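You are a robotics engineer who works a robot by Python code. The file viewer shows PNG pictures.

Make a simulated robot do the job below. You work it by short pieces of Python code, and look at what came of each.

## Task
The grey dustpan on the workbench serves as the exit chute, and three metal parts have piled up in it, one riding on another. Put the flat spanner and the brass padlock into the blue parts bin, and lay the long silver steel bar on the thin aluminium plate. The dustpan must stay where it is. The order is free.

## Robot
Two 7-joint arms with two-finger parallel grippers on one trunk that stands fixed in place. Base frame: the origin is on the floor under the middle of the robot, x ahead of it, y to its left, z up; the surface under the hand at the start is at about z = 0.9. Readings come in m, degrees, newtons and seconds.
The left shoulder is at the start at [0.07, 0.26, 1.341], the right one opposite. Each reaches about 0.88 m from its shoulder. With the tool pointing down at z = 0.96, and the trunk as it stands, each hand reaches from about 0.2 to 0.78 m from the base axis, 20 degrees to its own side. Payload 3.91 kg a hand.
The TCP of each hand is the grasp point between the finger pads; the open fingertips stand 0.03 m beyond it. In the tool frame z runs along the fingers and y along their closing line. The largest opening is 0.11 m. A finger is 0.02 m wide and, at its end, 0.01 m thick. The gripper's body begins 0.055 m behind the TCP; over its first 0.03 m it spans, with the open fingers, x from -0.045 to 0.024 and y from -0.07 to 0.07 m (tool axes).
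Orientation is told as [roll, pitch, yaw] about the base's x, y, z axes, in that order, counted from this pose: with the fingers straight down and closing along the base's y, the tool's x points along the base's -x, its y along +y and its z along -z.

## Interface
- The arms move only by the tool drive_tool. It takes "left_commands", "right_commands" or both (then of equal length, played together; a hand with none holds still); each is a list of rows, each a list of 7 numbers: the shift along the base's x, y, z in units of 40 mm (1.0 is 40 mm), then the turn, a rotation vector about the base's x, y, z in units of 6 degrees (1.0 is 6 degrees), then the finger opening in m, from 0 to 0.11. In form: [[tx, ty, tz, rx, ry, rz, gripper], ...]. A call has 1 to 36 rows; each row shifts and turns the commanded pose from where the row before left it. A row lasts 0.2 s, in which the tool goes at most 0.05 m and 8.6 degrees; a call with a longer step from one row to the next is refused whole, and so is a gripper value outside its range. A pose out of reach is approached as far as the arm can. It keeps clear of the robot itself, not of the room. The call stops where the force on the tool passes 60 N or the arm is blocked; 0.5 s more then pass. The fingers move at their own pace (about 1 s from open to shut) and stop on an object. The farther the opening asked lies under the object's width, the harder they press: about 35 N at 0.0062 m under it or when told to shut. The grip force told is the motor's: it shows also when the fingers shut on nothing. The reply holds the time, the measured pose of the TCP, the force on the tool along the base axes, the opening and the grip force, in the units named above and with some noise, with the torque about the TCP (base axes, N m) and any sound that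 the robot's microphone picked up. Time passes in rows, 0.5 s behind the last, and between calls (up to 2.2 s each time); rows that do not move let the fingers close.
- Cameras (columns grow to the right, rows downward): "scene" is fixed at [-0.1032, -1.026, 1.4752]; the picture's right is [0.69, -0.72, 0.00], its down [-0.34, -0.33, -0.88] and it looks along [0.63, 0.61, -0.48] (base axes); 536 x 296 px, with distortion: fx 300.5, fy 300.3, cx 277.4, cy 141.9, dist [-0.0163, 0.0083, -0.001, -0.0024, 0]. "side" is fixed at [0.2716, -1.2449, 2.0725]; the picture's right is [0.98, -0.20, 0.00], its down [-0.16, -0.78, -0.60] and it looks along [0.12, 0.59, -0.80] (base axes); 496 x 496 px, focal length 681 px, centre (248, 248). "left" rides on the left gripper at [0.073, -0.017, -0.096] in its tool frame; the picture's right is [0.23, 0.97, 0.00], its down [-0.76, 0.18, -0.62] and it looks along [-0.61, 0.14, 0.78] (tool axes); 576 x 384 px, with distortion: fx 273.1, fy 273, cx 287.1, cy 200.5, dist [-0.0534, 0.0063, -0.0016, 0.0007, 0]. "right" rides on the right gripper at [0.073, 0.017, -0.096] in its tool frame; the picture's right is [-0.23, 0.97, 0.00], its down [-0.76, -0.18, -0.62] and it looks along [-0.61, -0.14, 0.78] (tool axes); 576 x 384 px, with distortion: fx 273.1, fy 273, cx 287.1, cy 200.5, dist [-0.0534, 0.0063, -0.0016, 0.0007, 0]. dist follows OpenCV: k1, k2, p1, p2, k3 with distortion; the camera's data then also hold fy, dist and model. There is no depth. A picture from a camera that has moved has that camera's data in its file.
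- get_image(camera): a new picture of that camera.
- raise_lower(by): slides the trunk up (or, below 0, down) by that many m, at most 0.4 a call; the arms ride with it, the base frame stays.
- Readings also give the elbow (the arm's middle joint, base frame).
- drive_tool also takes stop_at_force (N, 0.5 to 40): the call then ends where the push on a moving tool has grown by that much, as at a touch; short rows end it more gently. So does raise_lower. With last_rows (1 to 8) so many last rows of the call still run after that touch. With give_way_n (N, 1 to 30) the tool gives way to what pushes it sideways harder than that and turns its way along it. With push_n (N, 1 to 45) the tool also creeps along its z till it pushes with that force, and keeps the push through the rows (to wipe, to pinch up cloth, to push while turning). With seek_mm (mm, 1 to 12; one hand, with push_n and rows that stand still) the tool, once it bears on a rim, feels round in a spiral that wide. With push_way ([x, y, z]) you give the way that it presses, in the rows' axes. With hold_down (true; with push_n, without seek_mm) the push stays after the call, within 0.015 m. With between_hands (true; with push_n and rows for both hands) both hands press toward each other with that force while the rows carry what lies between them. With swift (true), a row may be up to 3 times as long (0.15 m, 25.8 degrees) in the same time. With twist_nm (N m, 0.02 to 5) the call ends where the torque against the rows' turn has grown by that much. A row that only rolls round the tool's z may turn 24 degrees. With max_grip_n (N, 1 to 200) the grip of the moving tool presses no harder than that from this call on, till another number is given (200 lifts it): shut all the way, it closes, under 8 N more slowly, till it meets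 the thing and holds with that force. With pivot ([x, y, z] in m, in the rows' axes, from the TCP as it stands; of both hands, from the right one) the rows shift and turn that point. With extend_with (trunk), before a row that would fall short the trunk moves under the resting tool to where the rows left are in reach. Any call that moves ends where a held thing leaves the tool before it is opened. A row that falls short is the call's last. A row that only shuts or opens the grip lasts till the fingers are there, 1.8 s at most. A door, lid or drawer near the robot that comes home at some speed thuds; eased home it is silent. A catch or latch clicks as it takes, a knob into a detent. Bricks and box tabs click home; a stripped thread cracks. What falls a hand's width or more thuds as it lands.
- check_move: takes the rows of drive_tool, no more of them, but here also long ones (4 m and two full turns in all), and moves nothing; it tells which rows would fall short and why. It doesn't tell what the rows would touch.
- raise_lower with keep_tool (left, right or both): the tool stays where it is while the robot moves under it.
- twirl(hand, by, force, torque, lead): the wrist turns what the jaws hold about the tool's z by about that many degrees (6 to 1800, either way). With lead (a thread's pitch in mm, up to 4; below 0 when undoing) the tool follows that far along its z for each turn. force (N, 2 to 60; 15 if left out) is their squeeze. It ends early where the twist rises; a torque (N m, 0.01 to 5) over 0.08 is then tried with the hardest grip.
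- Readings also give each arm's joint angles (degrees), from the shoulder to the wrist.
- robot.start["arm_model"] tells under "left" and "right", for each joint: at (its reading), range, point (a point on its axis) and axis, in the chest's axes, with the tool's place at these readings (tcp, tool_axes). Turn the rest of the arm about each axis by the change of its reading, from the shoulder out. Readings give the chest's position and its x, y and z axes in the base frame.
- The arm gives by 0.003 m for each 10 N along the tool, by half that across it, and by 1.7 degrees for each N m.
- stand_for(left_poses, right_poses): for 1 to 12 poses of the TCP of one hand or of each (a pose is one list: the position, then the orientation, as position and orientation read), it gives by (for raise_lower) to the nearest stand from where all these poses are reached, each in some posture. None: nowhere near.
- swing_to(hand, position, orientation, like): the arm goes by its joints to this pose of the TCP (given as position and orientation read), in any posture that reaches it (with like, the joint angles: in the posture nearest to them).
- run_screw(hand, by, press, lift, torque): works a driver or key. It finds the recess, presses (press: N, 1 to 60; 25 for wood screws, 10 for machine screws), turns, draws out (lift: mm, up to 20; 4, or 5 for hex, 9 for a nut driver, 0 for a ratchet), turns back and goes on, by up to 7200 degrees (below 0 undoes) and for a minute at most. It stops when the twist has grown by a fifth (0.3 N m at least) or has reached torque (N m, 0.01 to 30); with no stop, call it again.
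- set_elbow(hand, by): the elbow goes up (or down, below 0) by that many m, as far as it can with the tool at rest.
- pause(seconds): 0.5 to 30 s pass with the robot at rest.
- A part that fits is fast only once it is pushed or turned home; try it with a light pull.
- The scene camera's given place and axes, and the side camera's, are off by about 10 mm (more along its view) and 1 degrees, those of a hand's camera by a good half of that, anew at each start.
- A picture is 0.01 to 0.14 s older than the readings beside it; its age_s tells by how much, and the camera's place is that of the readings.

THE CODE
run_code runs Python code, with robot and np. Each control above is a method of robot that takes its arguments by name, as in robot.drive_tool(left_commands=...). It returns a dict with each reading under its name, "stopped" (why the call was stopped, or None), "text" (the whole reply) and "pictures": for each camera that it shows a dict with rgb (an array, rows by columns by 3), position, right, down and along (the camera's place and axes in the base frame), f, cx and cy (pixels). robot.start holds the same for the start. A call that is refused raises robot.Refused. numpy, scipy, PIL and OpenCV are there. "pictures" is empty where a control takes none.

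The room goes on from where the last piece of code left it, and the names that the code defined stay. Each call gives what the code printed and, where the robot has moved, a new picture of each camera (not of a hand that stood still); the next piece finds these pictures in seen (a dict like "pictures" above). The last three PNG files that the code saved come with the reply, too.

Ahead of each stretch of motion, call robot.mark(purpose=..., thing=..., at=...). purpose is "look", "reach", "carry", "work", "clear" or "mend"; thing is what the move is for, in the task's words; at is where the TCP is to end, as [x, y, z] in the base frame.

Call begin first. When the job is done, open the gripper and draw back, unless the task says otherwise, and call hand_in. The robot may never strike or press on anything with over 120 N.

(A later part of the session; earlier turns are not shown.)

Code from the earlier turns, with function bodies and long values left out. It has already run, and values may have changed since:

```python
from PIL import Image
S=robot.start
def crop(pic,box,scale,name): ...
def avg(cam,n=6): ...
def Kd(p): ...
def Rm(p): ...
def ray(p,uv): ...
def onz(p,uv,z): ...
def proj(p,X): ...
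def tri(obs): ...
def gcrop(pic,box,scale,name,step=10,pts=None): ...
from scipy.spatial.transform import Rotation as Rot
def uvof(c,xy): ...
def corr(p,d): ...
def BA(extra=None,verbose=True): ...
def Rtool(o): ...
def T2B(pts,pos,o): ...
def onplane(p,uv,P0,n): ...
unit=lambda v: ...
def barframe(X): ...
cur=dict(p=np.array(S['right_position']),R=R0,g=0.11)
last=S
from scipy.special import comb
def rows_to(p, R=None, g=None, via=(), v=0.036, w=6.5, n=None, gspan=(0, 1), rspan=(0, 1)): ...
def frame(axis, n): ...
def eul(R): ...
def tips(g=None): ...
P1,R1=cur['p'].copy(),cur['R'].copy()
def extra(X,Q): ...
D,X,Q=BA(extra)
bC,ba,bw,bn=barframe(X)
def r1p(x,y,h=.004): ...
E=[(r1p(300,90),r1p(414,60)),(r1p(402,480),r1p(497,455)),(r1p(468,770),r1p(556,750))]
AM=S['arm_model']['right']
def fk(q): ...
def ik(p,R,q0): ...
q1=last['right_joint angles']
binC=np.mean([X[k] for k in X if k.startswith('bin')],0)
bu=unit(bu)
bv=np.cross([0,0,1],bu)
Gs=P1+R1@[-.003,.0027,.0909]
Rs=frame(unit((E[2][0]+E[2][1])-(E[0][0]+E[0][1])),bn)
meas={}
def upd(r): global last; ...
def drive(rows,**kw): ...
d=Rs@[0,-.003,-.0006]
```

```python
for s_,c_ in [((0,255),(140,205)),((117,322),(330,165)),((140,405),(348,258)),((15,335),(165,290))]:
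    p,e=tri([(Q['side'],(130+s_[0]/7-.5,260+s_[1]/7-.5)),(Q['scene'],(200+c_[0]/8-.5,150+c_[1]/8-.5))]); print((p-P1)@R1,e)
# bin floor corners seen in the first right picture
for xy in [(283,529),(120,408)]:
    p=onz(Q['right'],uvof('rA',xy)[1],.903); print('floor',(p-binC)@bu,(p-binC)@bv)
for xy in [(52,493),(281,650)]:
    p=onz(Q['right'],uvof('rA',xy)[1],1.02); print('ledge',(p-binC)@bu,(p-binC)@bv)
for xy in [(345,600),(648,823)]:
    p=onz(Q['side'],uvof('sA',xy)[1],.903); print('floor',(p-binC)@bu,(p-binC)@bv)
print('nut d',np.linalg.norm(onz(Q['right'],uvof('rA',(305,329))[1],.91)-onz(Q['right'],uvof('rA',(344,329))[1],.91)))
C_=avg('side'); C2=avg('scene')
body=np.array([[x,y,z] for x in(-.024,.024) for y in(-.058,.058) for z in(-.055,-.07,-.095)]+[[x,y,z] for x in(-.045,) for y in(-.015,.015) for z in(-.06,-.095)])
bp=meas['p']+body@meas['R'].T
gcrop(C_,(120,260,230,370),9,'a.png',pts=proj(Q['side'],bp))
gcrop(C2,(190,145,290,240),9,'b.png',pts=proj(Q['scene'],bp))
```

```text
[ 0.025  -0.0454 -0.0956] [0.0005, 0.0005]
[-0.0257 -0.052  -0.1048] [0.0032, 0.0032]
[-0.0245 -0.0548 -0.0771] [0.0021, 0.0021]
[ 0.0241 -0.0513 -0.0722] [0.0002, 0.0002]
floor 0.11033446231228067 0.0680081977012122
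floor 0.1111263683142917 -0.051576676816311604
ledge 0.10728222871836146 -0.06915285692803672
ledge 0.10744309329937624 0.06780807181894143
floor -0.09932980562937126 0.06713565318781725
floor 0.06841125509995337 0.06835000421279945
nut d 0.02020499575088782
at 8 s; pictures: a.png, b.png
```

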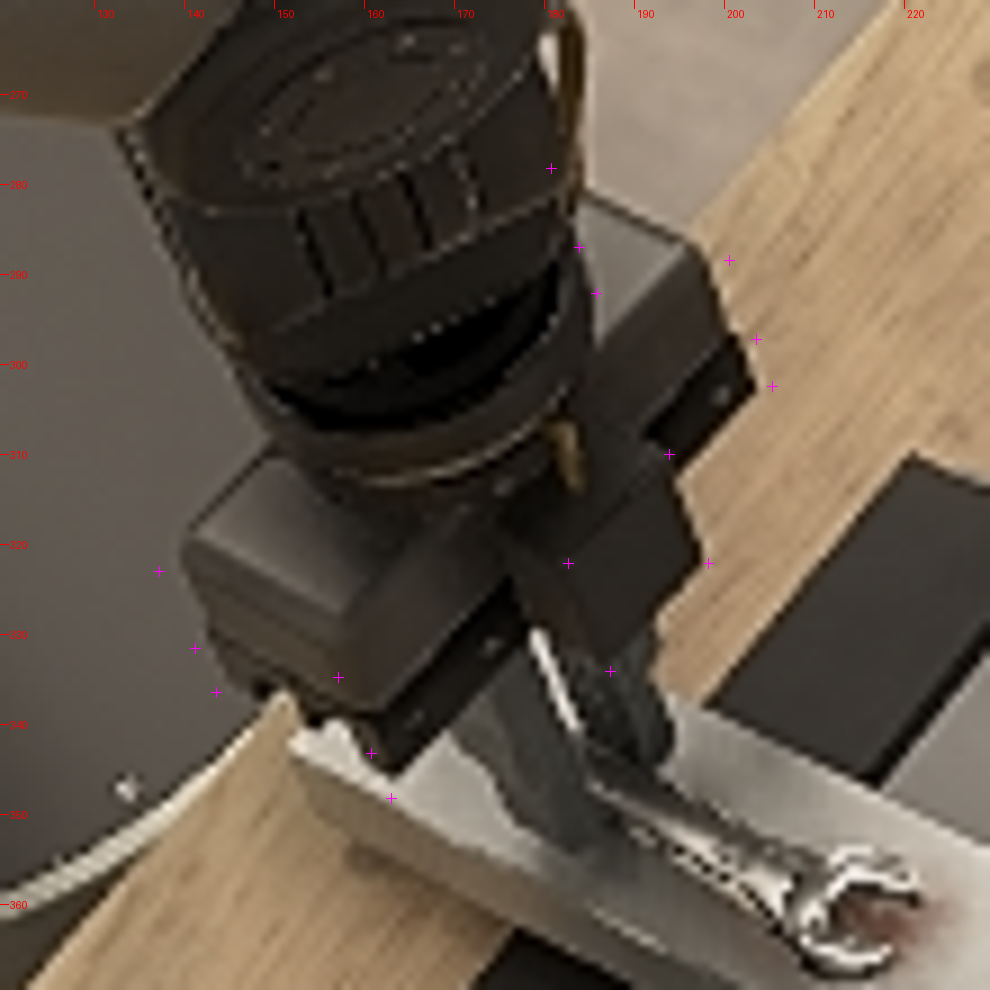

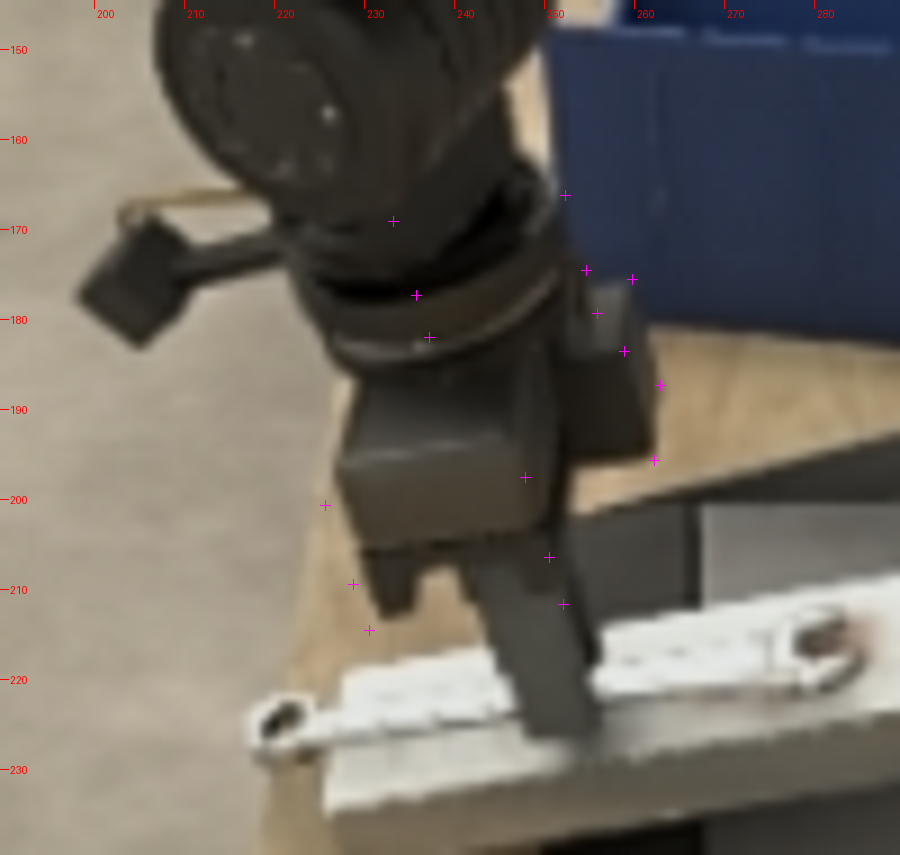

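```python
from scipy.optimize import minimize
BR=np.array([bu,bv,[0,0,1.]]).T; B0=np.r_[binC[:2],0]; FL=.9035; RIM=1.0245
nuts=np.array([(X[k]-B0)@BR for k in('nut1','nut2','nut3')])[:,:2]
body=np.array([[x,y,z] for x in(-.024,.024) for y in(-.054,.054) for z in np.linspace(-.055,-.1,6)]+[[-.045,y,z] for y in(-.016,.016) for z in(-.06,-.08,-.097)])
def wallc(P,rad=0):
    q=(P-B0)@BR; dz=np.maximum(0,q[:,2]-RIM); dzf=np.maximum(0,q[:,2]-.975)
    f=lambda d,z:np.where(z>0,np.hypot(np.maximum(d,0),z),d)
    return np.minimum.reduce([f(.0685-abs(q[:,1]),dz),f(np.where(q[:,2]>1,.105,.108)-q[:,0],dz),f(q[:,0]+.108,dzf)])-rad
def nutc(P,rad):
    q=((P-B0)@BR)[:,:2]; return np.linalg.norm(q[:,None]-nuts[None],axis=2).min(1)-.010-rad
spp=np.array([[x,0,.028] for x in np.linspace(-.06,.066,15)]+[[.077,0,.028],[-.072,.002,.028]]); spr=np.array([.0067]*15+[.0105,.015])
fin=np.array([[x,y,.03] for x in(-.01,0,.01) for y in(-.02,.02)])
def pose(x):
    R=Rtool([x[3],0,x[2]]); tip=B0+BR@[x[0],x[1],FL+.003]; return tip-R@[0,0,.03],R
def clear(x):
    p,R=pose(x); T=lambda a:p+np.atleast_2d(a)@R.T
    return np.array([wallc(T(body)).min(),wallc(T([.082,.019,-.108]),.022).min(),wallc(T(spp),spr).min(),nutc(T(spp),spr).min(),nutc(T(fin),0).min()])
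sol={}
for s in(-1,1):
  for yaw in(-78,102):
    best=None
    for t in range(12):
        x0=np.array([s*.025,s*.025,yaw,0])+np.random.randn(4)*[.005,.005,5,8]
        o=minimize(lambda x:np.log(np.exp(-clear(x*[.01,.01,5,5])/.0005).sum()),x0/[.01,.01,5,5],method='Nelder-Mead')
        if best is None or o.fun<best.fun: best=o
    x=best.x*[.01,.01,5,5]; sol[s,yaw]=x; print(s,yaw,x,clear(x),ik(*pose(x),last['right_joint angles']).round(0))
```

```text
-1 -78 [  0.0038  -0.0525 -54.4491 -30.2663] [0.0084 0.0145 0.0051 0.0051 0.018 ] [ 71.  27. -75.  17. -98. -32. 140.]
-1 102 [ -0.0136  -0.0501 122.0663  26.5923] [0.0072 0.0155 0.0056 0.0056 0.0231] [  70.   34.  -78.   37. -101.  -23.  -24.]
1 -78 [  0.0182   0.0418 -65.4391  22.1109] [0.0048 0.0274 0.0037 0.0043 0.0155] [ 49.  56. -52.  75. -64. -14. 159.]
1 102 [ -0.0124   0.0526 125.5415 -28.8413] [0.0091 0.0119 0.0049 0.0049 0.0091] [ 50.  61. -63.  82. -52.  -5. -26.]
at 8 s; pictures: none, as the robot has not moved
```

```python
def clear(x):
    p,R=pose(x); T=lambda a:p+np.atleast_2d(a)@R.T
    return np.array([wallc(T(body)).min(),wallc(T([.082,.019,-.108]),.022).min(),wallc(T(spp),spr).min(),nutc(T(spp),spr).min(),nutc(T(fin),0).min(),wallc(T(fin)).min()])
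sol={}
for s,yaws in((1,(-60,-65,-70,-75,-80,120,115,110,105,100)),(-1,(-60,-65,-70,-75,115,110,105,100))):
  for yaw in yaws:
    best=None; f=lambda x:np.array([x[0]*.01,x[1]*.01,yaw,x[2]*5])
    for t in range(5):
        x0=np.array([s*2,s*3.5,s*(3 if yaw<0 else -3)])+np.random.randn(3)*.5
        o=minimize(lambda x:np.log(np.exp(-clear(f(x))/.0005).sum()),x0,method='Nelder-Mead')
        if best is None or o.fun<best.fun: best=o
    x=f(best.x); sol[s,yaw]=x; print(s,x,clear(x),ik(*pose(x),last['right_joint angles']).round(0))
```

```text
1 [  0.0135   0.0466 -60.      28.0236] [0.0048 0.0427 0.0064 0.0036 0.0195 0.0036] [ 46.  59. -52.  77. -57.  -9. 153.]
1 [  0.0178   0.0421 -65.      23.3789] [0.0068 0.0303 0.004  0.0041 0.0158 0.0067] [ 48.  57. -52.  76. -62. -13. 158.]
1 [  0.0196   0.036  -70.      20.2544] [0.0059 0.0228 0.0034 0.0035 0.0108 0.0118] [ 49.  56. -51.  75. -66. -17. 164.]
1 [  0.0216   0.0298 -75.      17.0794] [0.0056 0.0159 0.0031 0.0032 0.006  0.0174] [ 50.  55. -51.  74. -70. -20. 170.]
1 [  0.0243   0.024  -80.      15.197 ] [0.0041 0.0115 0.0026 0.0046 0.0028 0.0228] [ 51.  54. -51.  73. -72. -21. 175.]
1 [ -0.0015   0.0471 120.     -28.4744] [0.0046 0.0049 0.0035 0.0029 0.0176 0.0031] [ 50.  62. -62.  82. -51.  -7. -22.]
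1 [  0.0086   0.0416 115.     -22.0742] [0.0051 0.0051 0.0026 0.0026 0.0137 0.007 ] [ 53.  59. -62.  78. -60. -12. -17.]
1 [  0.0136   0.0359 110.     -18.4392] [0.003  0.0032 0.002  0.0019 0.0096 0.0117] [ 55.  57. -61.  76. -64. -14. -12.]
1 [  0.0139   0.0303 105.     -14.7456] [0.0014 0.0015 0.0015 0.0012 0.0042 0.0166] [ 56.  55. -62.  74. -69. -17.  -6.]
1 [  0.0155   0.0254 100.     -11.4421] [0.0004 0.0005 0.0004 0.0003 0.0006 0.0211] [ 58.  54. -62.  72. -73. -18.  -1.]
-1 [  0.002   -0.0468 -60.     -28.1338] [0.0048 0.0053 0.0038 0.0032 0.0176 0.0034] [ 72.  25. -76.  10. -96. -29. 139.]
-1 [ -0.0122  -0.0412 -65.     -21.9767] [0.0053 0.006  0.003  0.0029 0.0148 0.0073] [  67.   35.  -67.   36. -102.  -28.  159.]
-1 [ -0.0131  -0.0357 -70.     -18.2984] [0.003  0.0032 0.0023 0.0022 0.0093 0.012 ] [  66.   38.  -64.   40. -101.  -26.  164.]
-1 [ -0.0135  -0.03   -75.     -14.5855] [0.0014 0.0016 0.0018 0.0015 0.0037 0.0169] [  65.   40.  -62.   46. -100.  -24.  171.]
-1 [ -0.0175  -0.0418 115.      23.2014] [0.0068 0.0171 0.0043 0.0044 0.016  0.0069] [  70.   35.  -77.   38. -100.  -20.  -19.]
-1 [ -0.0193  -0.0357 110.      20.0741] [0.0059 0.0197 0.0037 0.0038 0.0109 0.0121] [ 69.  37. -75.  42. -99. -18. -14.]
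-1 [ -0.0213  -0.0295 105.      16.8966] [0.0056 0.0158 0.0034 0.0036 0.0059 0.0177] [ 68.  40. -72.  46. -98. -17.  -7.]
-1 [ -0.0243  -0.024  100.      15.1788] [0.0041 0.0115 0.0026 0.0053 0.0028 0.0228] [ 68.  41. -71.  48. -97. -16.  -2.]
at 8 s; pictures: none, as the robot has not moved
```

```python
Pp,Rp=pose(sol[1,-65]); print(Pp,eul(Rp))
hov=Pp+[0,0,.125]-bv*.015
rows=rows_to(hov,Rp,0.0,via=[cur['p']+bn*.13,np.r_[cur['p'][:2]+[.03,.02],1.15],hov+[-.05,-.03,.09]],rspan=(.12,.95),v=.034)
print(len(rows)); 
def sim(rows):
    p,R=cur['p'].copy(),cur['R'].copy(); out=[]
    for w in rows:
        p=p+np.array(w[:3])*.04; R=Rot.from_rotvec(np.radians(np.array(w[3:6])*6)).as_matrix()@R; out.append((p,R))
    return out
for p,R in sim(rows):
    q=(p+spp@R.T-B0)@BR; print(p,q[:,1].min().round(3),q[:,1].max().round(3),q[:,2].min().round(3))
print(robot.check_move(right_commands=rows+[[*map(float,(Pp-hov)/4/.04),0,0,0,0]]*4)['text'])
```

```text
[ 0.5759 -0.4849  0.934 ] [ 23.3789   0.     -65.    ]
18
[ 0.262  -0.599   0.9717] -0.302 -0.28 0.93
[ 0.2608 -0.5975  0.9825] -0.302 -0.28 0.941
[ 0.2597 -0.5951  1.0005] -0.302 -0.28 0.959
[ 0.2607 -0.5916  1.0258] -0.299 -0.277 0.984
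[ 0.2684 -0.5864  1.0571] -0.286 -0.269 1.016
[ 0.2855 -0.5802  1.0842] -0.266 -0.253 1.044
[ 0.3106 -0.5729  1.1038] -0.238 -0.229 1.065
[ 0.3398 -0.565   1.1162] -0.206 -0.202 1.079
[ 0.3709 -0.5567  1.1228] -0.174 -0.173 1.087
[ 0.4024 -0.5481  1.125 ] -0.144 -0.139 1.09
[ 0.4339 -0.5392  1.1235] -0.114 -0.105 1.09
[ 0.465  -0.5301  1.1185] -0.084 -0.071 1.087
[ 0.4952 -0.5206  1.1098] -0.054 -0.038 1.08
[ 0.5236 -0.5108  1.0968] -0.026 -0.007 1.069
[ 0.5435 -0.5031  1.0829] -0.005 0.016 1.057
[ 0.5557 -0.4976  1.0706] 0.007 0.03 1.045
[ 0.5618 -0.4945  1.0621] 0.014 0.037 1.036
[ 0.5636 -0.4934  1.059 ] 0.016 0.039 1.033
right hand would fall short: row 10, 11, 12, 13, 15, 16, 22 (row 10: joint 5, 7 at its end (1 is at the shoulder); short by 0.018 m and 2.0 degrees; another posture of the arm reaches the last pose; with extend_with the robot looks for a place from which the rows are in reach)
at 8 s; pictures: scene, side
```

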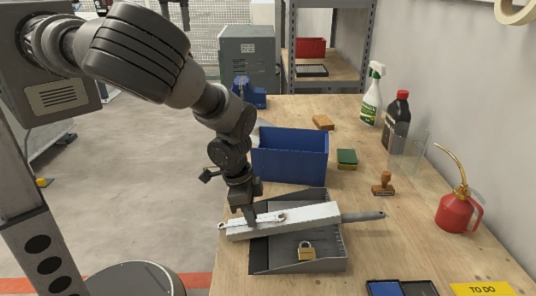

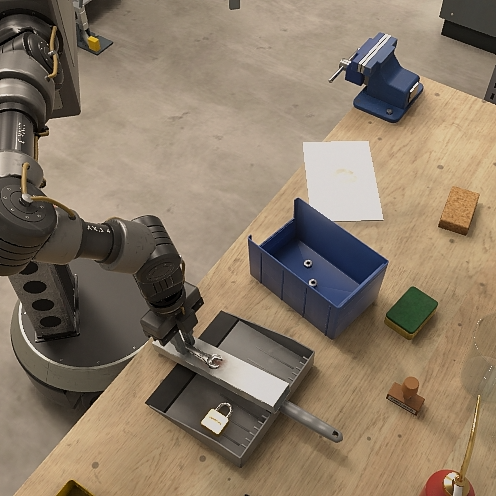

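```python
from scipy.spatial.transform import Slerp
def rows_to(p,R=None,g=None,via=(),v=0.036,w=6.5,n=None,gspan=(0,1),rspan=(0,1),rvia=()):
    p0,Ra,g0=cur['p'],cur['R'],cur['g']; R=Ra if R is None else R; g=g0 if g is None else g
    def bez(cp,t):
        k=len(cp)-1; return sum(comb(k,i)*np.outer(t**i*(1-t)**(k-i),cp[i]) for i in range(k+1))
    t=np.linspace(0,1,400); Bz=bez(np.array([p0,*via,p],float),t)
    L=np.r_[0,np.cumsum(np.linalg.norm(np.diff(Bz,axis=0),axis=1))]
    es=np.array([eul(Ra),*rvia,eul(R)],float); ang=np.linalg.norm(np.diff(bez(es,t),axis=0),axis=1).max()*399
    if n is None: n=int(max(2,np.ceil(1.34*L[-1]/v),np.ceil(1.34*ang/(rspan[1]-rspan[0])/w)))
    tt=(np.arange(n)+.5)/n; vel=np.minimum(1,np.minimum(tt,1-tt)/.25); s=np.r_[0,np.cumsum(vel)]/vel.sum()
    pts=np.array([np.interp(s*L[-1],L,Bz[:,j]) for j in range(3)]).T
    sr=np.clip((s-rspan[0])/(rspan[1]-rspan[0]),0,1); sg=np.clip((s-gspan[0])/(gspan[1]-gspan[0]),0,1)
    Rs_=[Rtool(e) for e in bez(es,sr)]
    rows=[[*((pts[i+1]-pts[i])/.04),*(np.degrees(Rot.from_matrix(Rs_[i+1]@Rs_[i].T).as_rotvec())/6),g0+(g-g0)*sg[i+1]] for i in range(n)]
    return [[float(x) for x in r] for r in rows]
def chain(*segs):
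    keep=dict(cur); out=[]
    for a,k in segs:
        r=rows_to(*a,**k); p,R=sim(r)[-1]; cur.update(p=p,R=R,g=r[-1][6]); out.append(r)
    cur.update(keep); return out
def chk(rows):
    return robot.check_move(right_commands=rows)['text']
hov=Pp+[0,0,.135]-bv*.02
for yawh,mid in[(-55,[20,-5,-35]),(-60,[22,-5,-30]),(-58,[22,-10,-35]),(-58,[25,0,-30])]:
    ra,rb=chain(((hov,Rtool([23.4,0,yawh]),0.0),dict(via=[cur['p']+bn*.13,np.r_[cur['p'][:2]+[.03,.02],1.13],hov+[-.05,-.03,.06]],rspan=(.1,1),v=.034,rvia=[mid])),((Pp,Rp),dict(n=8)))
    print(yawh,mid,len(ra),chk(ra+rb))
q=last['right_joint angles']
for p,R in sim(ra+rb): q=ik(p,R,q); print(p,q.round(0))
```

```text
-55 [20, -5, -35] 17 every row is in reach
-60 [22, -5, -30] 17 every row is in reach
-58 [22, -10, -35] 17 every row is in reach
-58 [25, 0, -30] 17 every row is in reach
[ 0.262  -0.5989  0.972 ] [ 25. 101. -65. 120. -45. -19. 154.]
[ 0.2607 -0.5974  0.9835] [ 26. 102. -64. 121. -46. -18. 155.]
[ 0.2596 -0.5947  1.0027] [ 26. 105. -63. 124. -48. -17. 157.]
[ 0.2614 -0.5908  1.0295] [ 28. 108. -61. 125. -48. -11. 155.]
[ 0.2718 -0.585   1.0602] [ 30. 111. -58. 125. -48.  -3. 153.]
[ 0.2931 -0.578   1.0841] [ 31. 111. -53. 123. -51.   4. 152.]
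[ 0.3213 -0.5703  1.0993] [ 30. 108. -46. 120. -55.   8. 152.]
[ 0.3522 -0.5622  1.1078] [ 29. 103. -38. 116. -61.  11. 152.]
[ 0.3839 -0.5539  1.1118] [ 28.  96. -28. 111. -70.  11. 152.]
[ 0.4157 -0.5453  1.1126] [ 33.  85. -22. 105. -83.   7. 151.]
[ 0.4475 -0.5364  1.1105] [ 40.  77. -23. 100. -90.   3. 151.]
[ 0.4788 -0.527   1.1058] [ 46.  72. -25.  94. -93.  -1. 152.]
[ 0.5093 -0.5171  1.098 ] [ 50.  67. -27.  90. -93.  -6. 154.]
[ 0.5332 -0.5084  1.0884] [ 52.  63. -29.  86. -92.  -9. 156.]
[ 0.5488 -0.5018  1.0789] [ 53.  61. -30.  84. -91. -12. 157.]
[ 0.557  -0.4977  1.0717] [ 53.  59. -31.  83. -90. -14. 158.]
[ 0.5594 -0.4963  1.069 ] [ 53.  59. -31.  82. -90. -14. 159.]
[ 0.5601 -0.4958  1.0634] [ 52.  59. -31.  82. -89. -14. 159.]
[ 0.5622 -0.4944  1.0465] [ 50.  58. -31.  82. -87. -15. 158.]
[ 0.5649 -0.4925  1.024 ] [ 48.  58. -32.  81. -83. -17. 157.]
[ 0.5677 -0.4906  1.0015] [ 46.  57. -32.  79. -80. -18. 156.]
[ 0.5704 -0.4887  0.979 ] [ 44.  55. -33.  78. -77. -19. 155.]
[ 0.5732 -0.4868  0.9565] [ 42.  54. -33.  76. -73. -20. 154.]
[ 0.5752 -0.4854  0.9397] [ 41.  53. -34.  74. -71. -21. 153.]
[ 0.5759 -0.4849  0.934 ] [ 40.  53. -34.  73. -70. -21. 152.]
at 8 s; pictures: scene, side
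```

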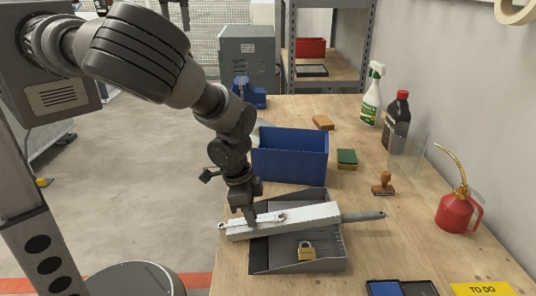

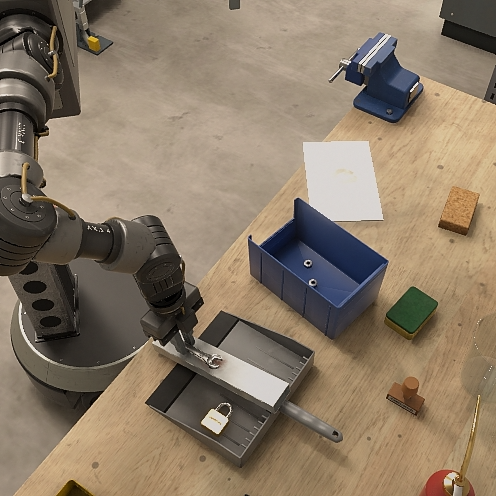

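```python
ra=rows_to(hov,Rtool([23.4,0,-60]),0.0,via=[cur['p']+bn*.13,np.r_[cur['p'][:2]+[.03,.02],1.13],hov+[-.05,-.03,.06]],rspan=(.1,1),v=.032,rvia=[[22,-5,-32]])
t=chk(ra); print(t)
if t.startswith('every'):
    robot.mark(purpose='carry',thing='flat spanner',at=list(map(float,Pp)))
    r=drive(ra)
    B2=avg('right',4); Q2=corr(B2,D['right'])
    pts=[X[k] for k in X if k.startswith(('nut','bin','plate'))]+list(meas['p']+spp[::2]@meas['R'].T)
    gcrop(B2,(0,0,576,384),2.5,'a.png',20,pts=proj(Q2,pts))
```

```text
every row is in reach
{'clock': 11.5, 'position': [0.5596, -0.4968, 1.0689], 'orientation': [23.1, -0.1, -59.9], 'contact_force': [0.6, -0.3, 0.1], 'moment': [-0.04, 0.03, 0.01], 'width': 0.013, 'finger_force': 29.7, 'joint angles': [67.4, 66.1, -60.4, 86.8, -75.4, -4.4, 166.2], 'elbow': [0.2399, -0.593, 1.289]} chest z 1.34
right joints allow a turn about the tool's z of: [10.0, -340.0]
meas-cmd [ 0.0002 -0.0005 -0.0001] [-0.2368  0.2096  0.0997]
at 12 s; pictures: scene, right, side, a.png
```

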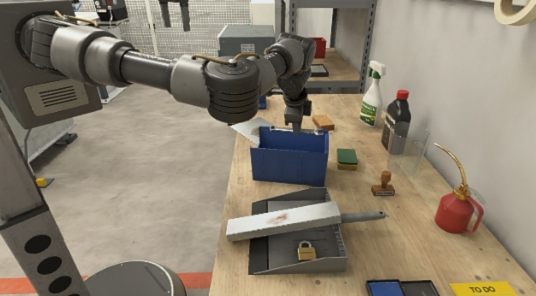

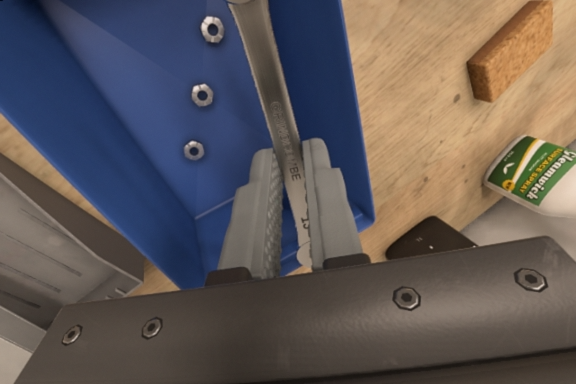

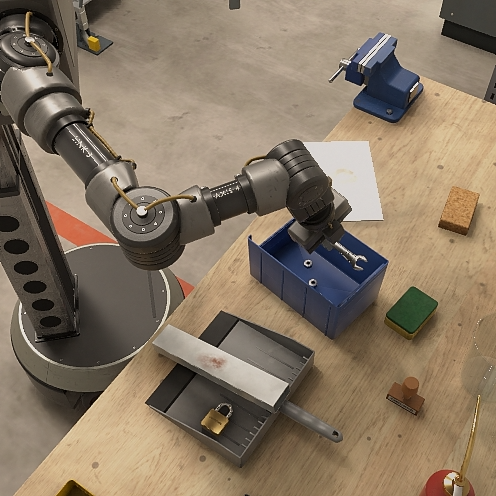

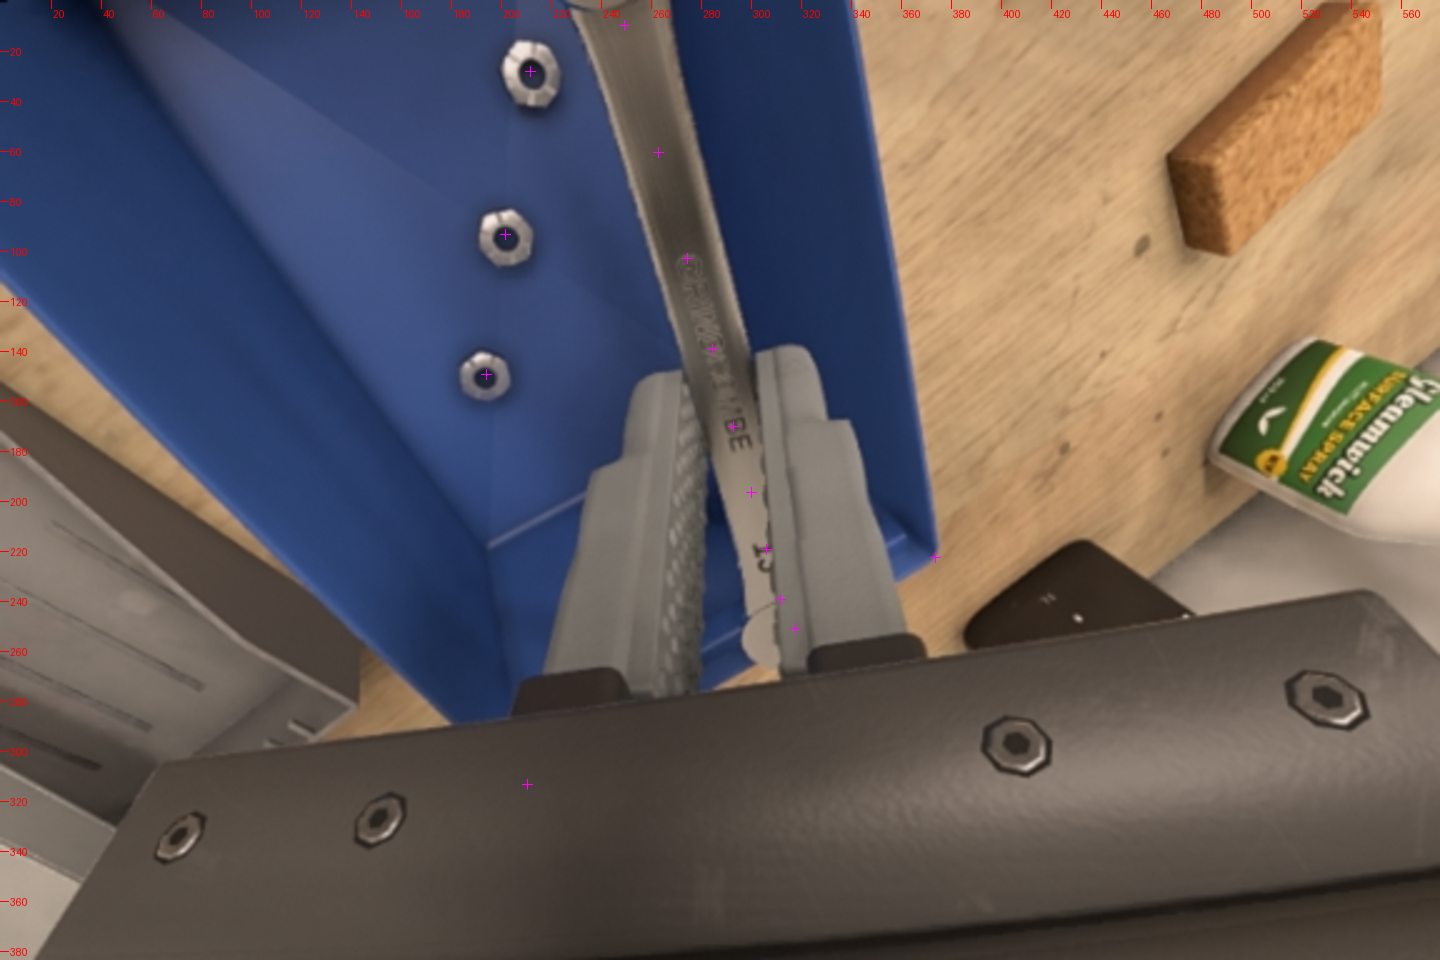

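```python
C_=avg('side'); C2=avg('scene')
ends=meas['p']+np.array([[-.088,0,.028],[.087,0,.028],[-.072,.017,.028],[-.072,-.013,.028]])@meas['R'].T
gcrop(C_,(270,190,400,310),8,'a.png',pts=proj(Q['side'],ends))
gcrop(C2,(240,100,340,160),10,'b.png',pts=proj(Q['scene'],ends))
for xy,z in [((487,548),.9035),((586,494),.9035),((228,228),.9035),((100,371),RIM),((450,722),RIM),((856,0),RIM),((936,530),RIM)]:
    print((onz(Q2,(xy[0]/2.5-.5,xy[1]/2.5-.5),z)-B0)@BR)
x=sol[1,-65].copy(); x[0]=.014; x[1]=.0425; print(clear(x)); Pp,Rp=pose(x)
rb=rows_to(Pp+[0,0,.008],Rp,via=[hov-bu*.022+[0,0,-.02]+bv*.01,Pp+[0,0,.08]-bu*.004],v=.022,rspan=(0,.7))
def clr(p,R):
    T=lambda a:p+np.atleast_2d(a)@R.T
    return np.array([wallc(T(body)).min(),wallc(T([.082,.019,-.108]),.022).min(),wallc(T(spp),spr).min(),wallc(T(fin)).min()])
for p,R in sim(rb): print((p+R@[0,0,.03]-B0)@BR,clr(p,R))
print(chk(rb+[[0,0,-.25,0,0,0,0]]))
```

```text
[ 0.1124 -0.0686  0.9035]
[ 0.1115 -0.0199  0.9035]
[-0.0354 -0.0746  0.9035]
[-0.0339 -0.0742  1.0245]
[ 0.0768 -0.075   1.0245]
[-0.0373  0.076   1.0245]
[0.1058 0.0751 1.0245]
[0.0064 0.0299 0.0036 0.0041 0.0157 0.0062]
[0.0139 0.0236 1.0386] [0.071  0.1386 0.0105 0.0339]
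[0.0079 0.028  1.028 ] [0.0611 0.1311 0.0111 0.0242]
[0.0052 0.0335 1.0095] [0.0447 0.1127 0.0132 0.0156]
[0.0063 0.0374 0.9902] [0.0301 0.0933 0.0113 0.0116]
[0.0086 0.0399 0.9709] [0.022  0.0746 0.0074 0.0089]
[0.011  0.0415 0.9514] [0.0157 0.0572 0.0046 0.0073]
[0.0128 0.0423 0.9319] [0.0088 0.0427 0.0038 0.0065]
[0.0137 0.0425 0.9189] [0.0064 0.035  0.0036 0.0063]
[0.014  0.0425 0.9145] [0.0064 0.0329 0.0036 0.0062]
every row is in reach
at 12 s; pictures: scene, side, a.png, b.png
```

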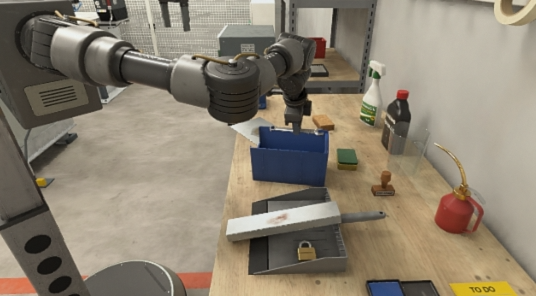

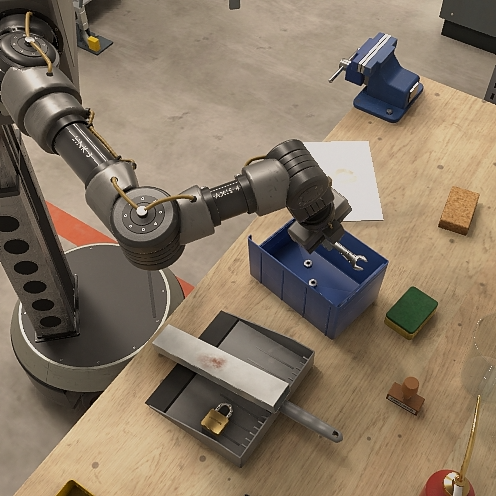

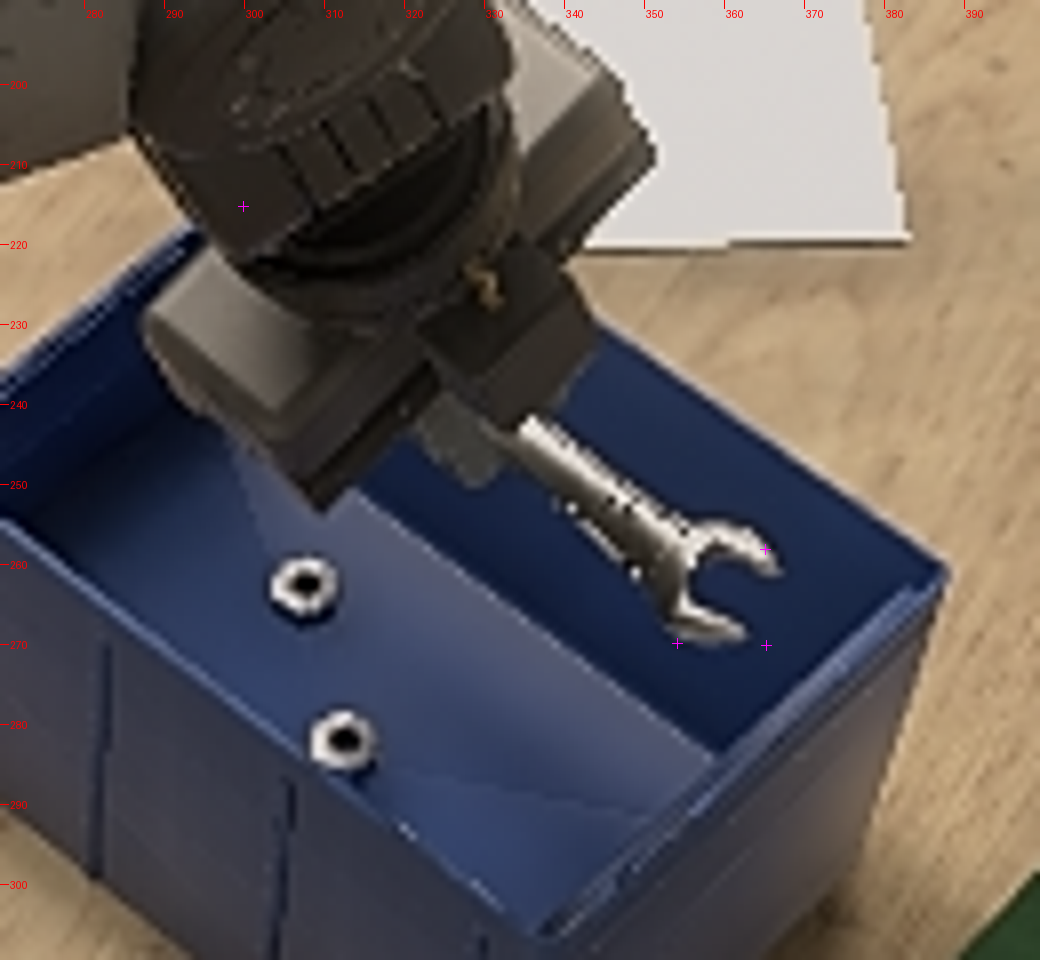

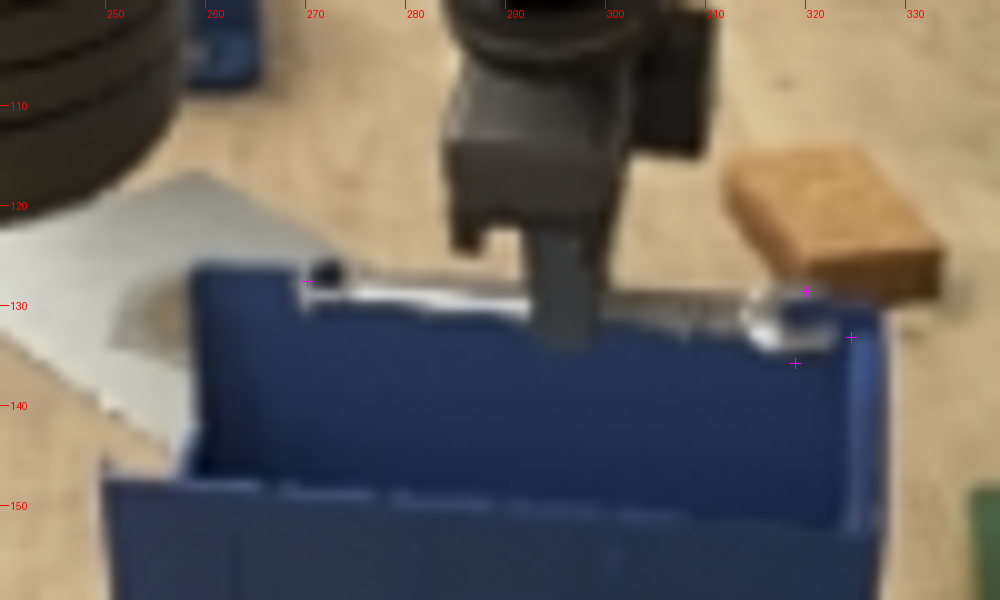

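```python
x[0]=.015;x[1]=.0435; Pp,Rp=pose(x)
rb=rows_to(Pp+[0,0,.008],Rp,via=[Pp+[0,0,.085]-bu*.008-bv*.003],v=.022,rspan=(0,.7))
r=drive(rb)
if not r['stopped'] and np.linalg.norm(r['right_contact_force'])<3:
    r=drive([[0,0,-.001/.04,0,0,0,0]]*7,stop_at_force=2.0)
print((meas['p']+meas['R']@[0,0,.03]-B0)@BR)
gcrop(avg('right',3),(0,0,576,384),2,'a.png',40)
```

```text
{'clock': 13.6, 'position': [0.5754, -0.4824, 0.9411], 'orientation': [23.4, 0.0, -65.2], 'contact_force': [-0.2, -0.6, -0.5], 'moment': [0.01, 0.01, 0.0], 'width': 0.013, 'finger_force': 29.6, 'joint angles': [53.7, 59.4, -62.5, 78.1, -58.4, -10.3, 162.9], 'elbow': [0.2523, -0.5737, 1.2238]} chest z 1.34
right joints allow a turn about the tool's z of: [10.0, -360.0]
meas-cmd [-0.0001 -0.0006 -0.0009] [ 0.0089 -0.0191 -0.2   ]
{'clock': 15.6, 'position': [0.575, -0.4835, 0.9386], 'orientation': [23.4, 0.0, -65.2], 'contact_force': [-0.6, 1.1, 0.5], 'moment': [0.01, 0.06, 0.0], 'width': 0.013, 'finger_force': 29.9, 'joint angles': [53.5, 59.2, -62.5, 77.3, -58.1, -10.0, 162.3], 'elbow': [0.2536, -0.5729, 1.2226]} chest z 1.34
right joints allow a turn about the tool's z of: [10.0, -360.0]
stopped in row 7 (right hand): the force on the tool changed by as much as was asked; the commanded pose now lies on the row's line, as far along as the tool got
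meas-cmd [0. 0. 0.] [0. 0. 0.]
[0.0161 0.0421 0.9111]
at 16 s; pictures: scene, right, side, a.png
```

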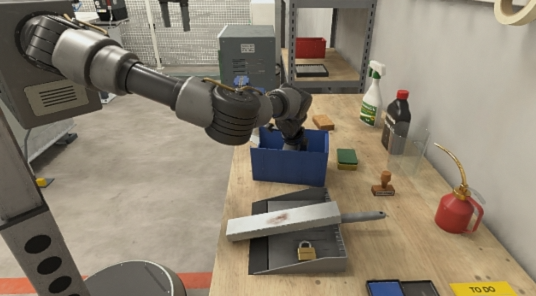

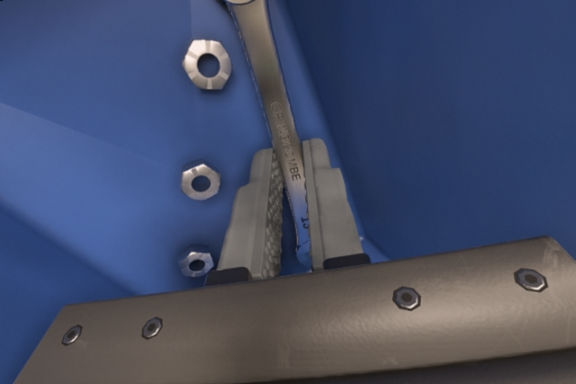

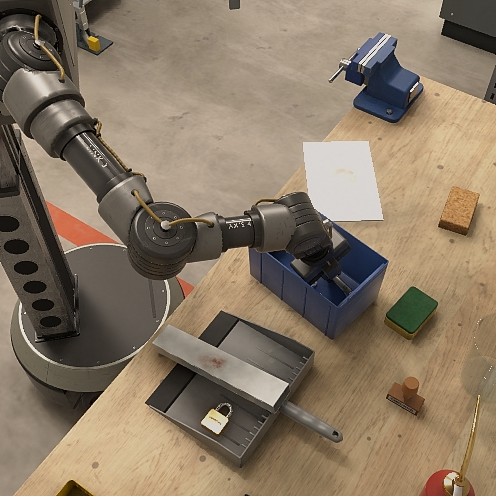

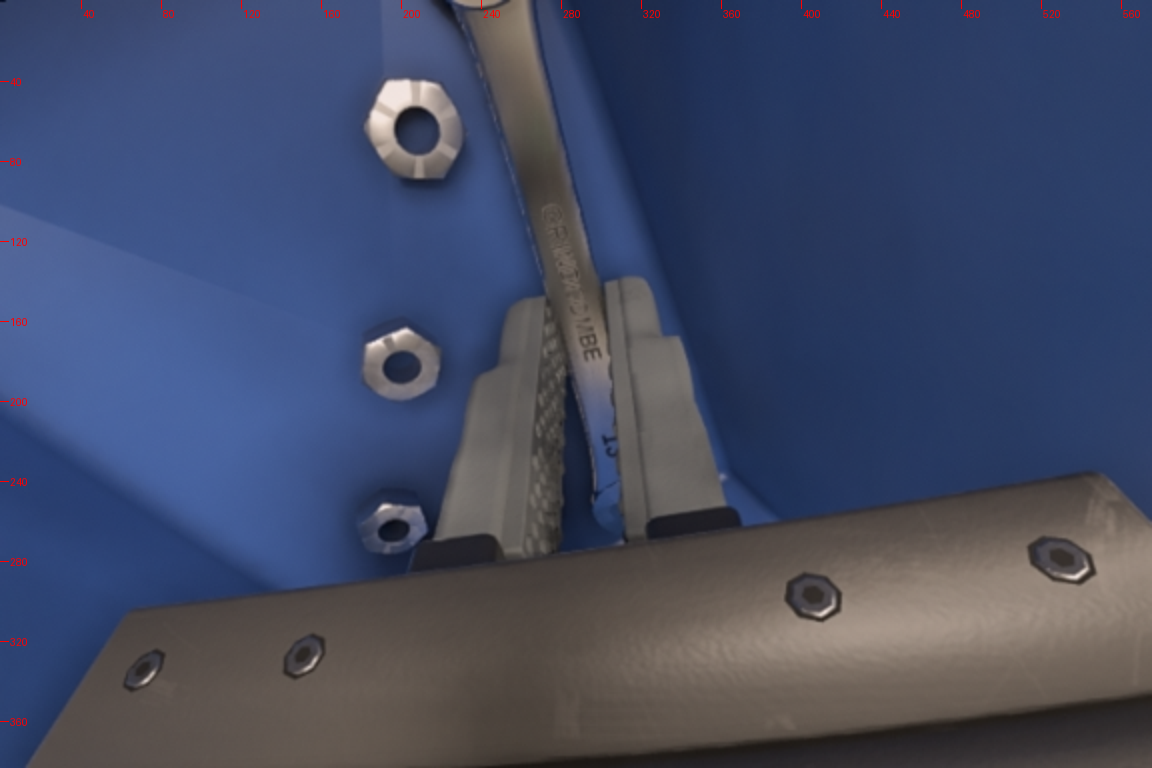

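```python
for s_,c_ in [((432,649),(618,473)),((534,712),(730,472)),((362,737),(619,547)),((523,620),(664,428))]:
    print(tri([(Q['side'],uvof('sB',s_)[1]),(Q['scene'],uvof('cB',c_)[1])]))
print(tri([(Q['side'],uvof('sB',(534,712))[1]),(Q['r1'],(200+355/5-.5,1130/5-.5)),(Q['right'],uvof('rB',(355,106))[1])]))
print(tri([(Q['side'],uvof('sB',(432,649))[1]),(Q['r1'],(200+305/5-.5,1025/5-.5))]))
pc=np.array([onz(Q['side'],uvof('sB',s_)[1],.921) for s_ in[(432,649),(534,712),(468,809),(361,738)]]); print(pc)
lC=pc.mean(0); lw=unit(pc[1]+pc[2]-pc[0]-pc[3]); ll=unit(pc[0]+pc[1]-pc[2]-pc[3])
print(lC,np.degrees(np.arctan2(lw[1],lw[0])),np.degrees(np.arctan2(ll[1],ll[0])),np.linalg.norm(np.diff(np.r_[pc,pc[:1]],axis=0),axis=1))
ah=unit(np.r_[ba[:2],0])
print('lock in bar frame',(lC-bC)@ah,(lC-bC)@bw,'pan near wall',(X['panBN']-bC)@ah,(X['panBN']-bC)@bw)
gcrop(avg('side',8),(190,390,250,450),16,'a.png',pts=proj(Q['side'],pc))
gcrop(avg('scene',8),(280,230,330,275),20,'b.png',pts=proj(Q['scene'],pc))
```

```text
(array([ 0.2955, -0.7264,  0.921 ]), [0.0002, 0.0002])
(array([ 0.3223, -0.7522,  0.9198]), [0.0009, 0.0009])
(array([ 0.2707, -0.749 ,  0.9232]), [0.0016, 0.0016])
(array([ 0.3241, -0.7222,  0.9175]), [0.0015, 0.0015])
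(array([ 0.3229, -0.7511,  0.9196]), [0.0007, 0.0005, 0.001])
(array([ 0.2963, -0.7245,  0.9177]), [0.0008, 0.0008])
[[ 0.2955 -0.7262  0.921 ]
 [ 0.3221 -0.7516  0.921 ]
 [ 0.2981 -0.7775  0.921 ]
 [ 0.2705 -0.75    0.921 ]]
[ 0.2966 -0.7514  0.921 ] -44.2727435987227 45.412741102884844 [0.0368 0.0353 0.039  0.0345]
lock in bar frame 0.052444266014723614 -0.08408544185354197 pan near wall 0.13321676913427513 -0.1212193940087684
at 16 s; pictures: a.png, b.png
```

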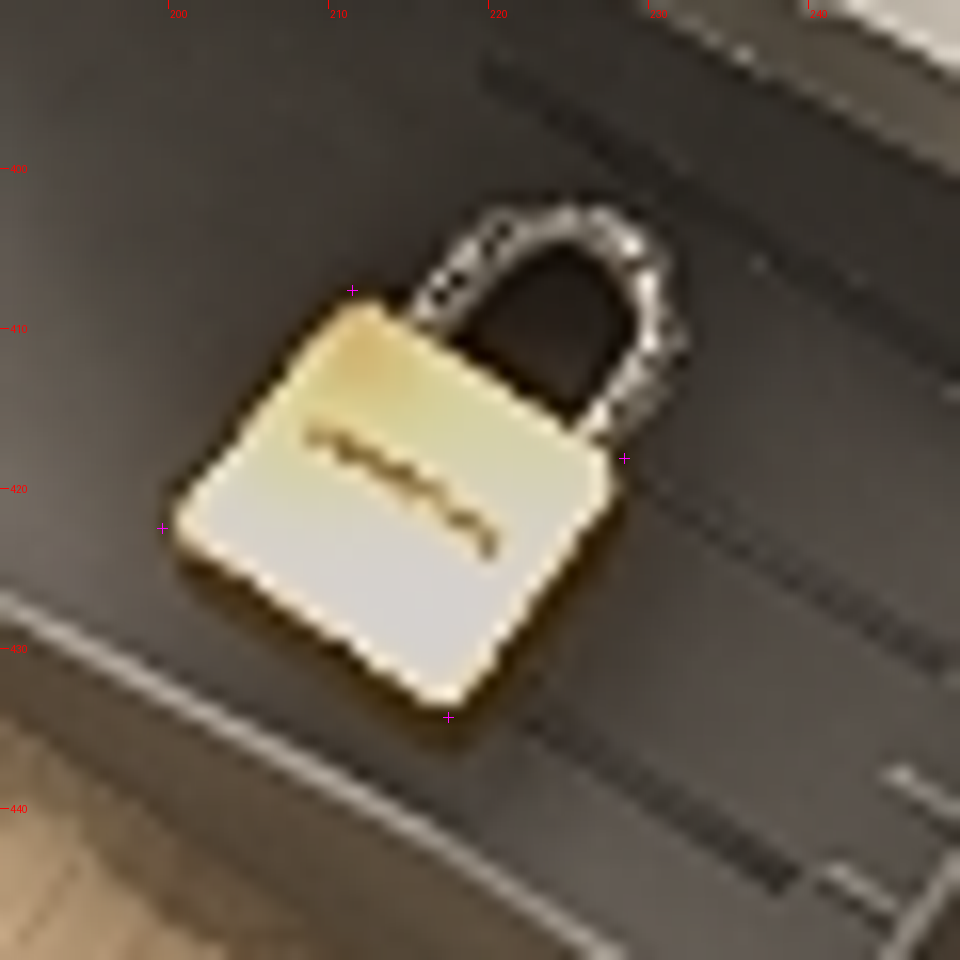

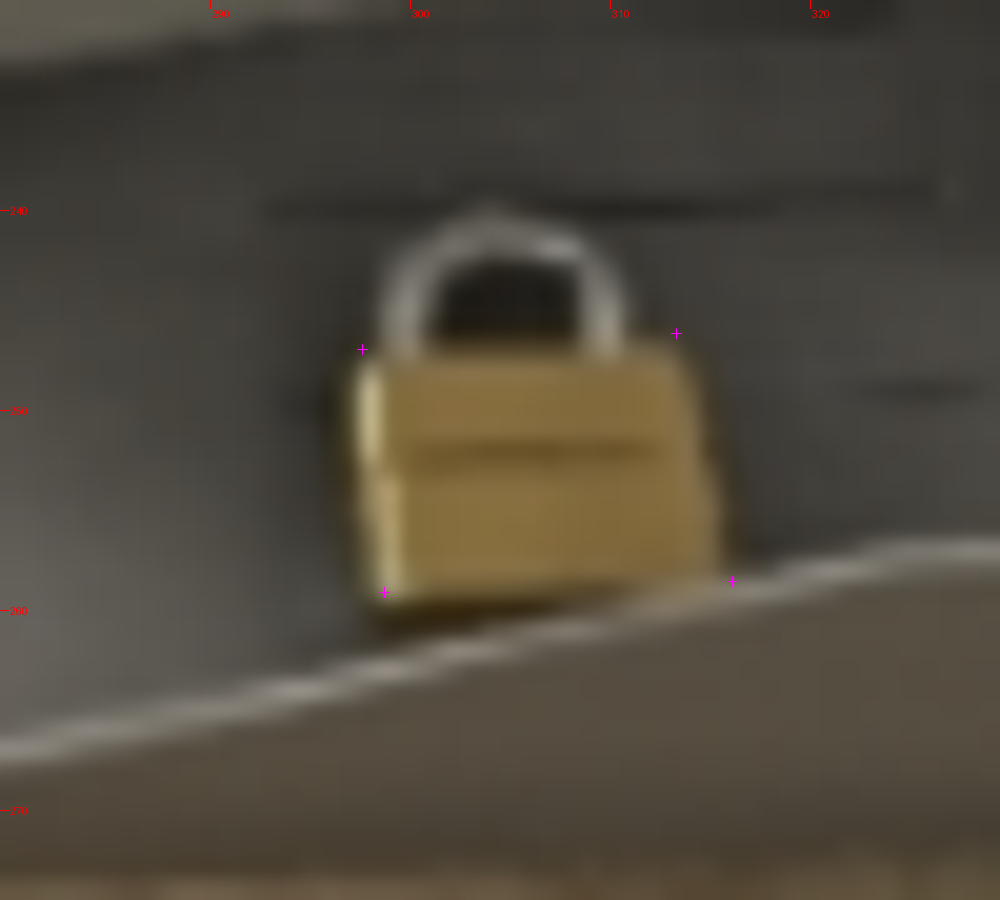

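```python
lC=np.mean([onz(Q['side'],uvof('sB',s_)[1],.919) for s_ in[(432,649),(534,712),(468,809),(361,738)]],0)
Rl=Rtool([0,0,45.5]); Pl=np.r_[lC[:2]+ll[:2]*.002,.937]
up=cur['p']+[0,0,.14]-bv*.025
rel=[[0,0,.002/.04,0,0,0,.021],[0,0,0,0,0,0,.021],[0,0,0,0,0,0,.021]]
prel=Pl+[0,0,.06]
r0,r1_,r2_=chain(((cur['p']+[0,0,.002],None,.021),dict(n=2)),((up,Rtool([20,0,-50]),.021),dict(via=[cur['p']+[0,0,.07]],rspan=(.45,1),v=.034,n=6)),((prel,Rl,.062),dict(via=[up+[-.03,-.03,.06],prel+[0,0,.17]],gspan=(.1,.7),rspan=(0,.95),w=8)))
print(len(r1_),len(r2_)); t=chk(r0+r1_+r2_); print(t)
for p,R in sim(r0+r1_+r2_): print((p+R@[0,0,.03]-B0)@BR,clr(p,R)[[0,1,3]])
if t.startswith('every'):
    robot.mark(purpose='clear',thing='flat spanner',at=list(map(float,up)))
    r=drive(rel+r1_)
    if not r['stopped']:
        pic_bin1=r['pictures']['right']; Image.fromarray(pic_bin1['rgb']).save('b.png')
        robot.mark(purpose='reach',thing='brass padlock',at=list(map(float,Pl)))
        r=drive(r2_)
        B3=avg('right',4); Q3=corr(B3,D['right'])
        pc=np.array([onz(Q['side'],uvof('sB',s_)[1],.919) for s_ in[(432,649),(534,712),(468,809),(361,738)]])
        gcrop(B3,(0,0,576,384),2.5,'a.png',20,pts=proj(Q3,list(pc)+[X[k] for k in X if k.startswith(('bar','pan','knot'))]))
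```

```text
6 18
right hand would fall short: row 18, 19, 20 (row 18: joint 3, 5 at its end (1 is at the shoulder); short by 0.006 m and 1.0 degrees; another posture of the arm reaches the last pose; with extend_with the robot looks for a place from which the rows are in reach)
[0.0161 0.0421 0.9121] [0.0068 0.032  0.0066]
[0.0161 0.0421 0.9131] [0.0068 0.0324 0.0066]
[0.0161 0.042  0.9231] [0.0067 0.0374 0.0067]
[0.0161 0.04   0.9533] [0.0154 0.0594 0.0088]
[0.0158 0.0355 0.9831] [0.0241 0.0873 0.0134]
[0.0146 0.0284 1.0123] [0.0488 0.118  0.0211]
[0.0135 0.0191 1.041 ] [0.0775 0.1391 0.0381]
[0.0131 0.0156 1.0504] [0.0873 0.1468 0.0467]
[0.0134 0.0133 1.0532] [0.0903 0.1487 0.0501]
[0.0144 0.0053 1.0604] [0.0983 0.1537 0.0605]
[ 0.0165 -0.0102  1.0696] [0.1087 0.1607 0.054 ]
[ 0.0198 -0.0338  1.0791] [0.1197 0.17   0.0505]
[ 0.0244 -0.0654  1.0874] [0.1301 0.1789 0.0575]
[ 0.0295 -0.0978  1.0927] [0.1374 0.1846 0.0633]
[ 0.0348 -0.1306  1.0954] [0.1421 0.1877 0.0665]
[ 0.0403 -0.1634  1.0957] [0.1443 0.1882 0.0673]
[ 0.046  -0.196   1.0933] [0.1438 0.1861 0.0655]
[ 0.0519 -0.2282  1.088 ] [0.1403 0.1808 0.0608]
[ 0.0578 -0.2595  1.0792] [0.1332 0.172  0.0525]
[ 0.0635 -0.2889  1.0659] [0.1216 0.1585 0.0397]
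[ 0.0687 -0.3149  1.047 ] [0.1043 0.1394 0.0214]
[ 0.073  -0.3348  1.0219] [ 0.0807  0.1139 -0.2773]
[ 0.0752 -0.3442  0.9988] [ 0.0588  0.0905 -0.2886]
[ 0.0761 -0.3475  0.9813] [ 0.0418  0.0728 -0.2927]
[ 0.0762 -0.3482  0.9706] [ 0.0311  0.0621 -0.2934]
[ 0.0762 -0.3483  0.967 ] [ 0.0275  0.0585 -0.2934]
at 16 s; pictures: scene, side
```

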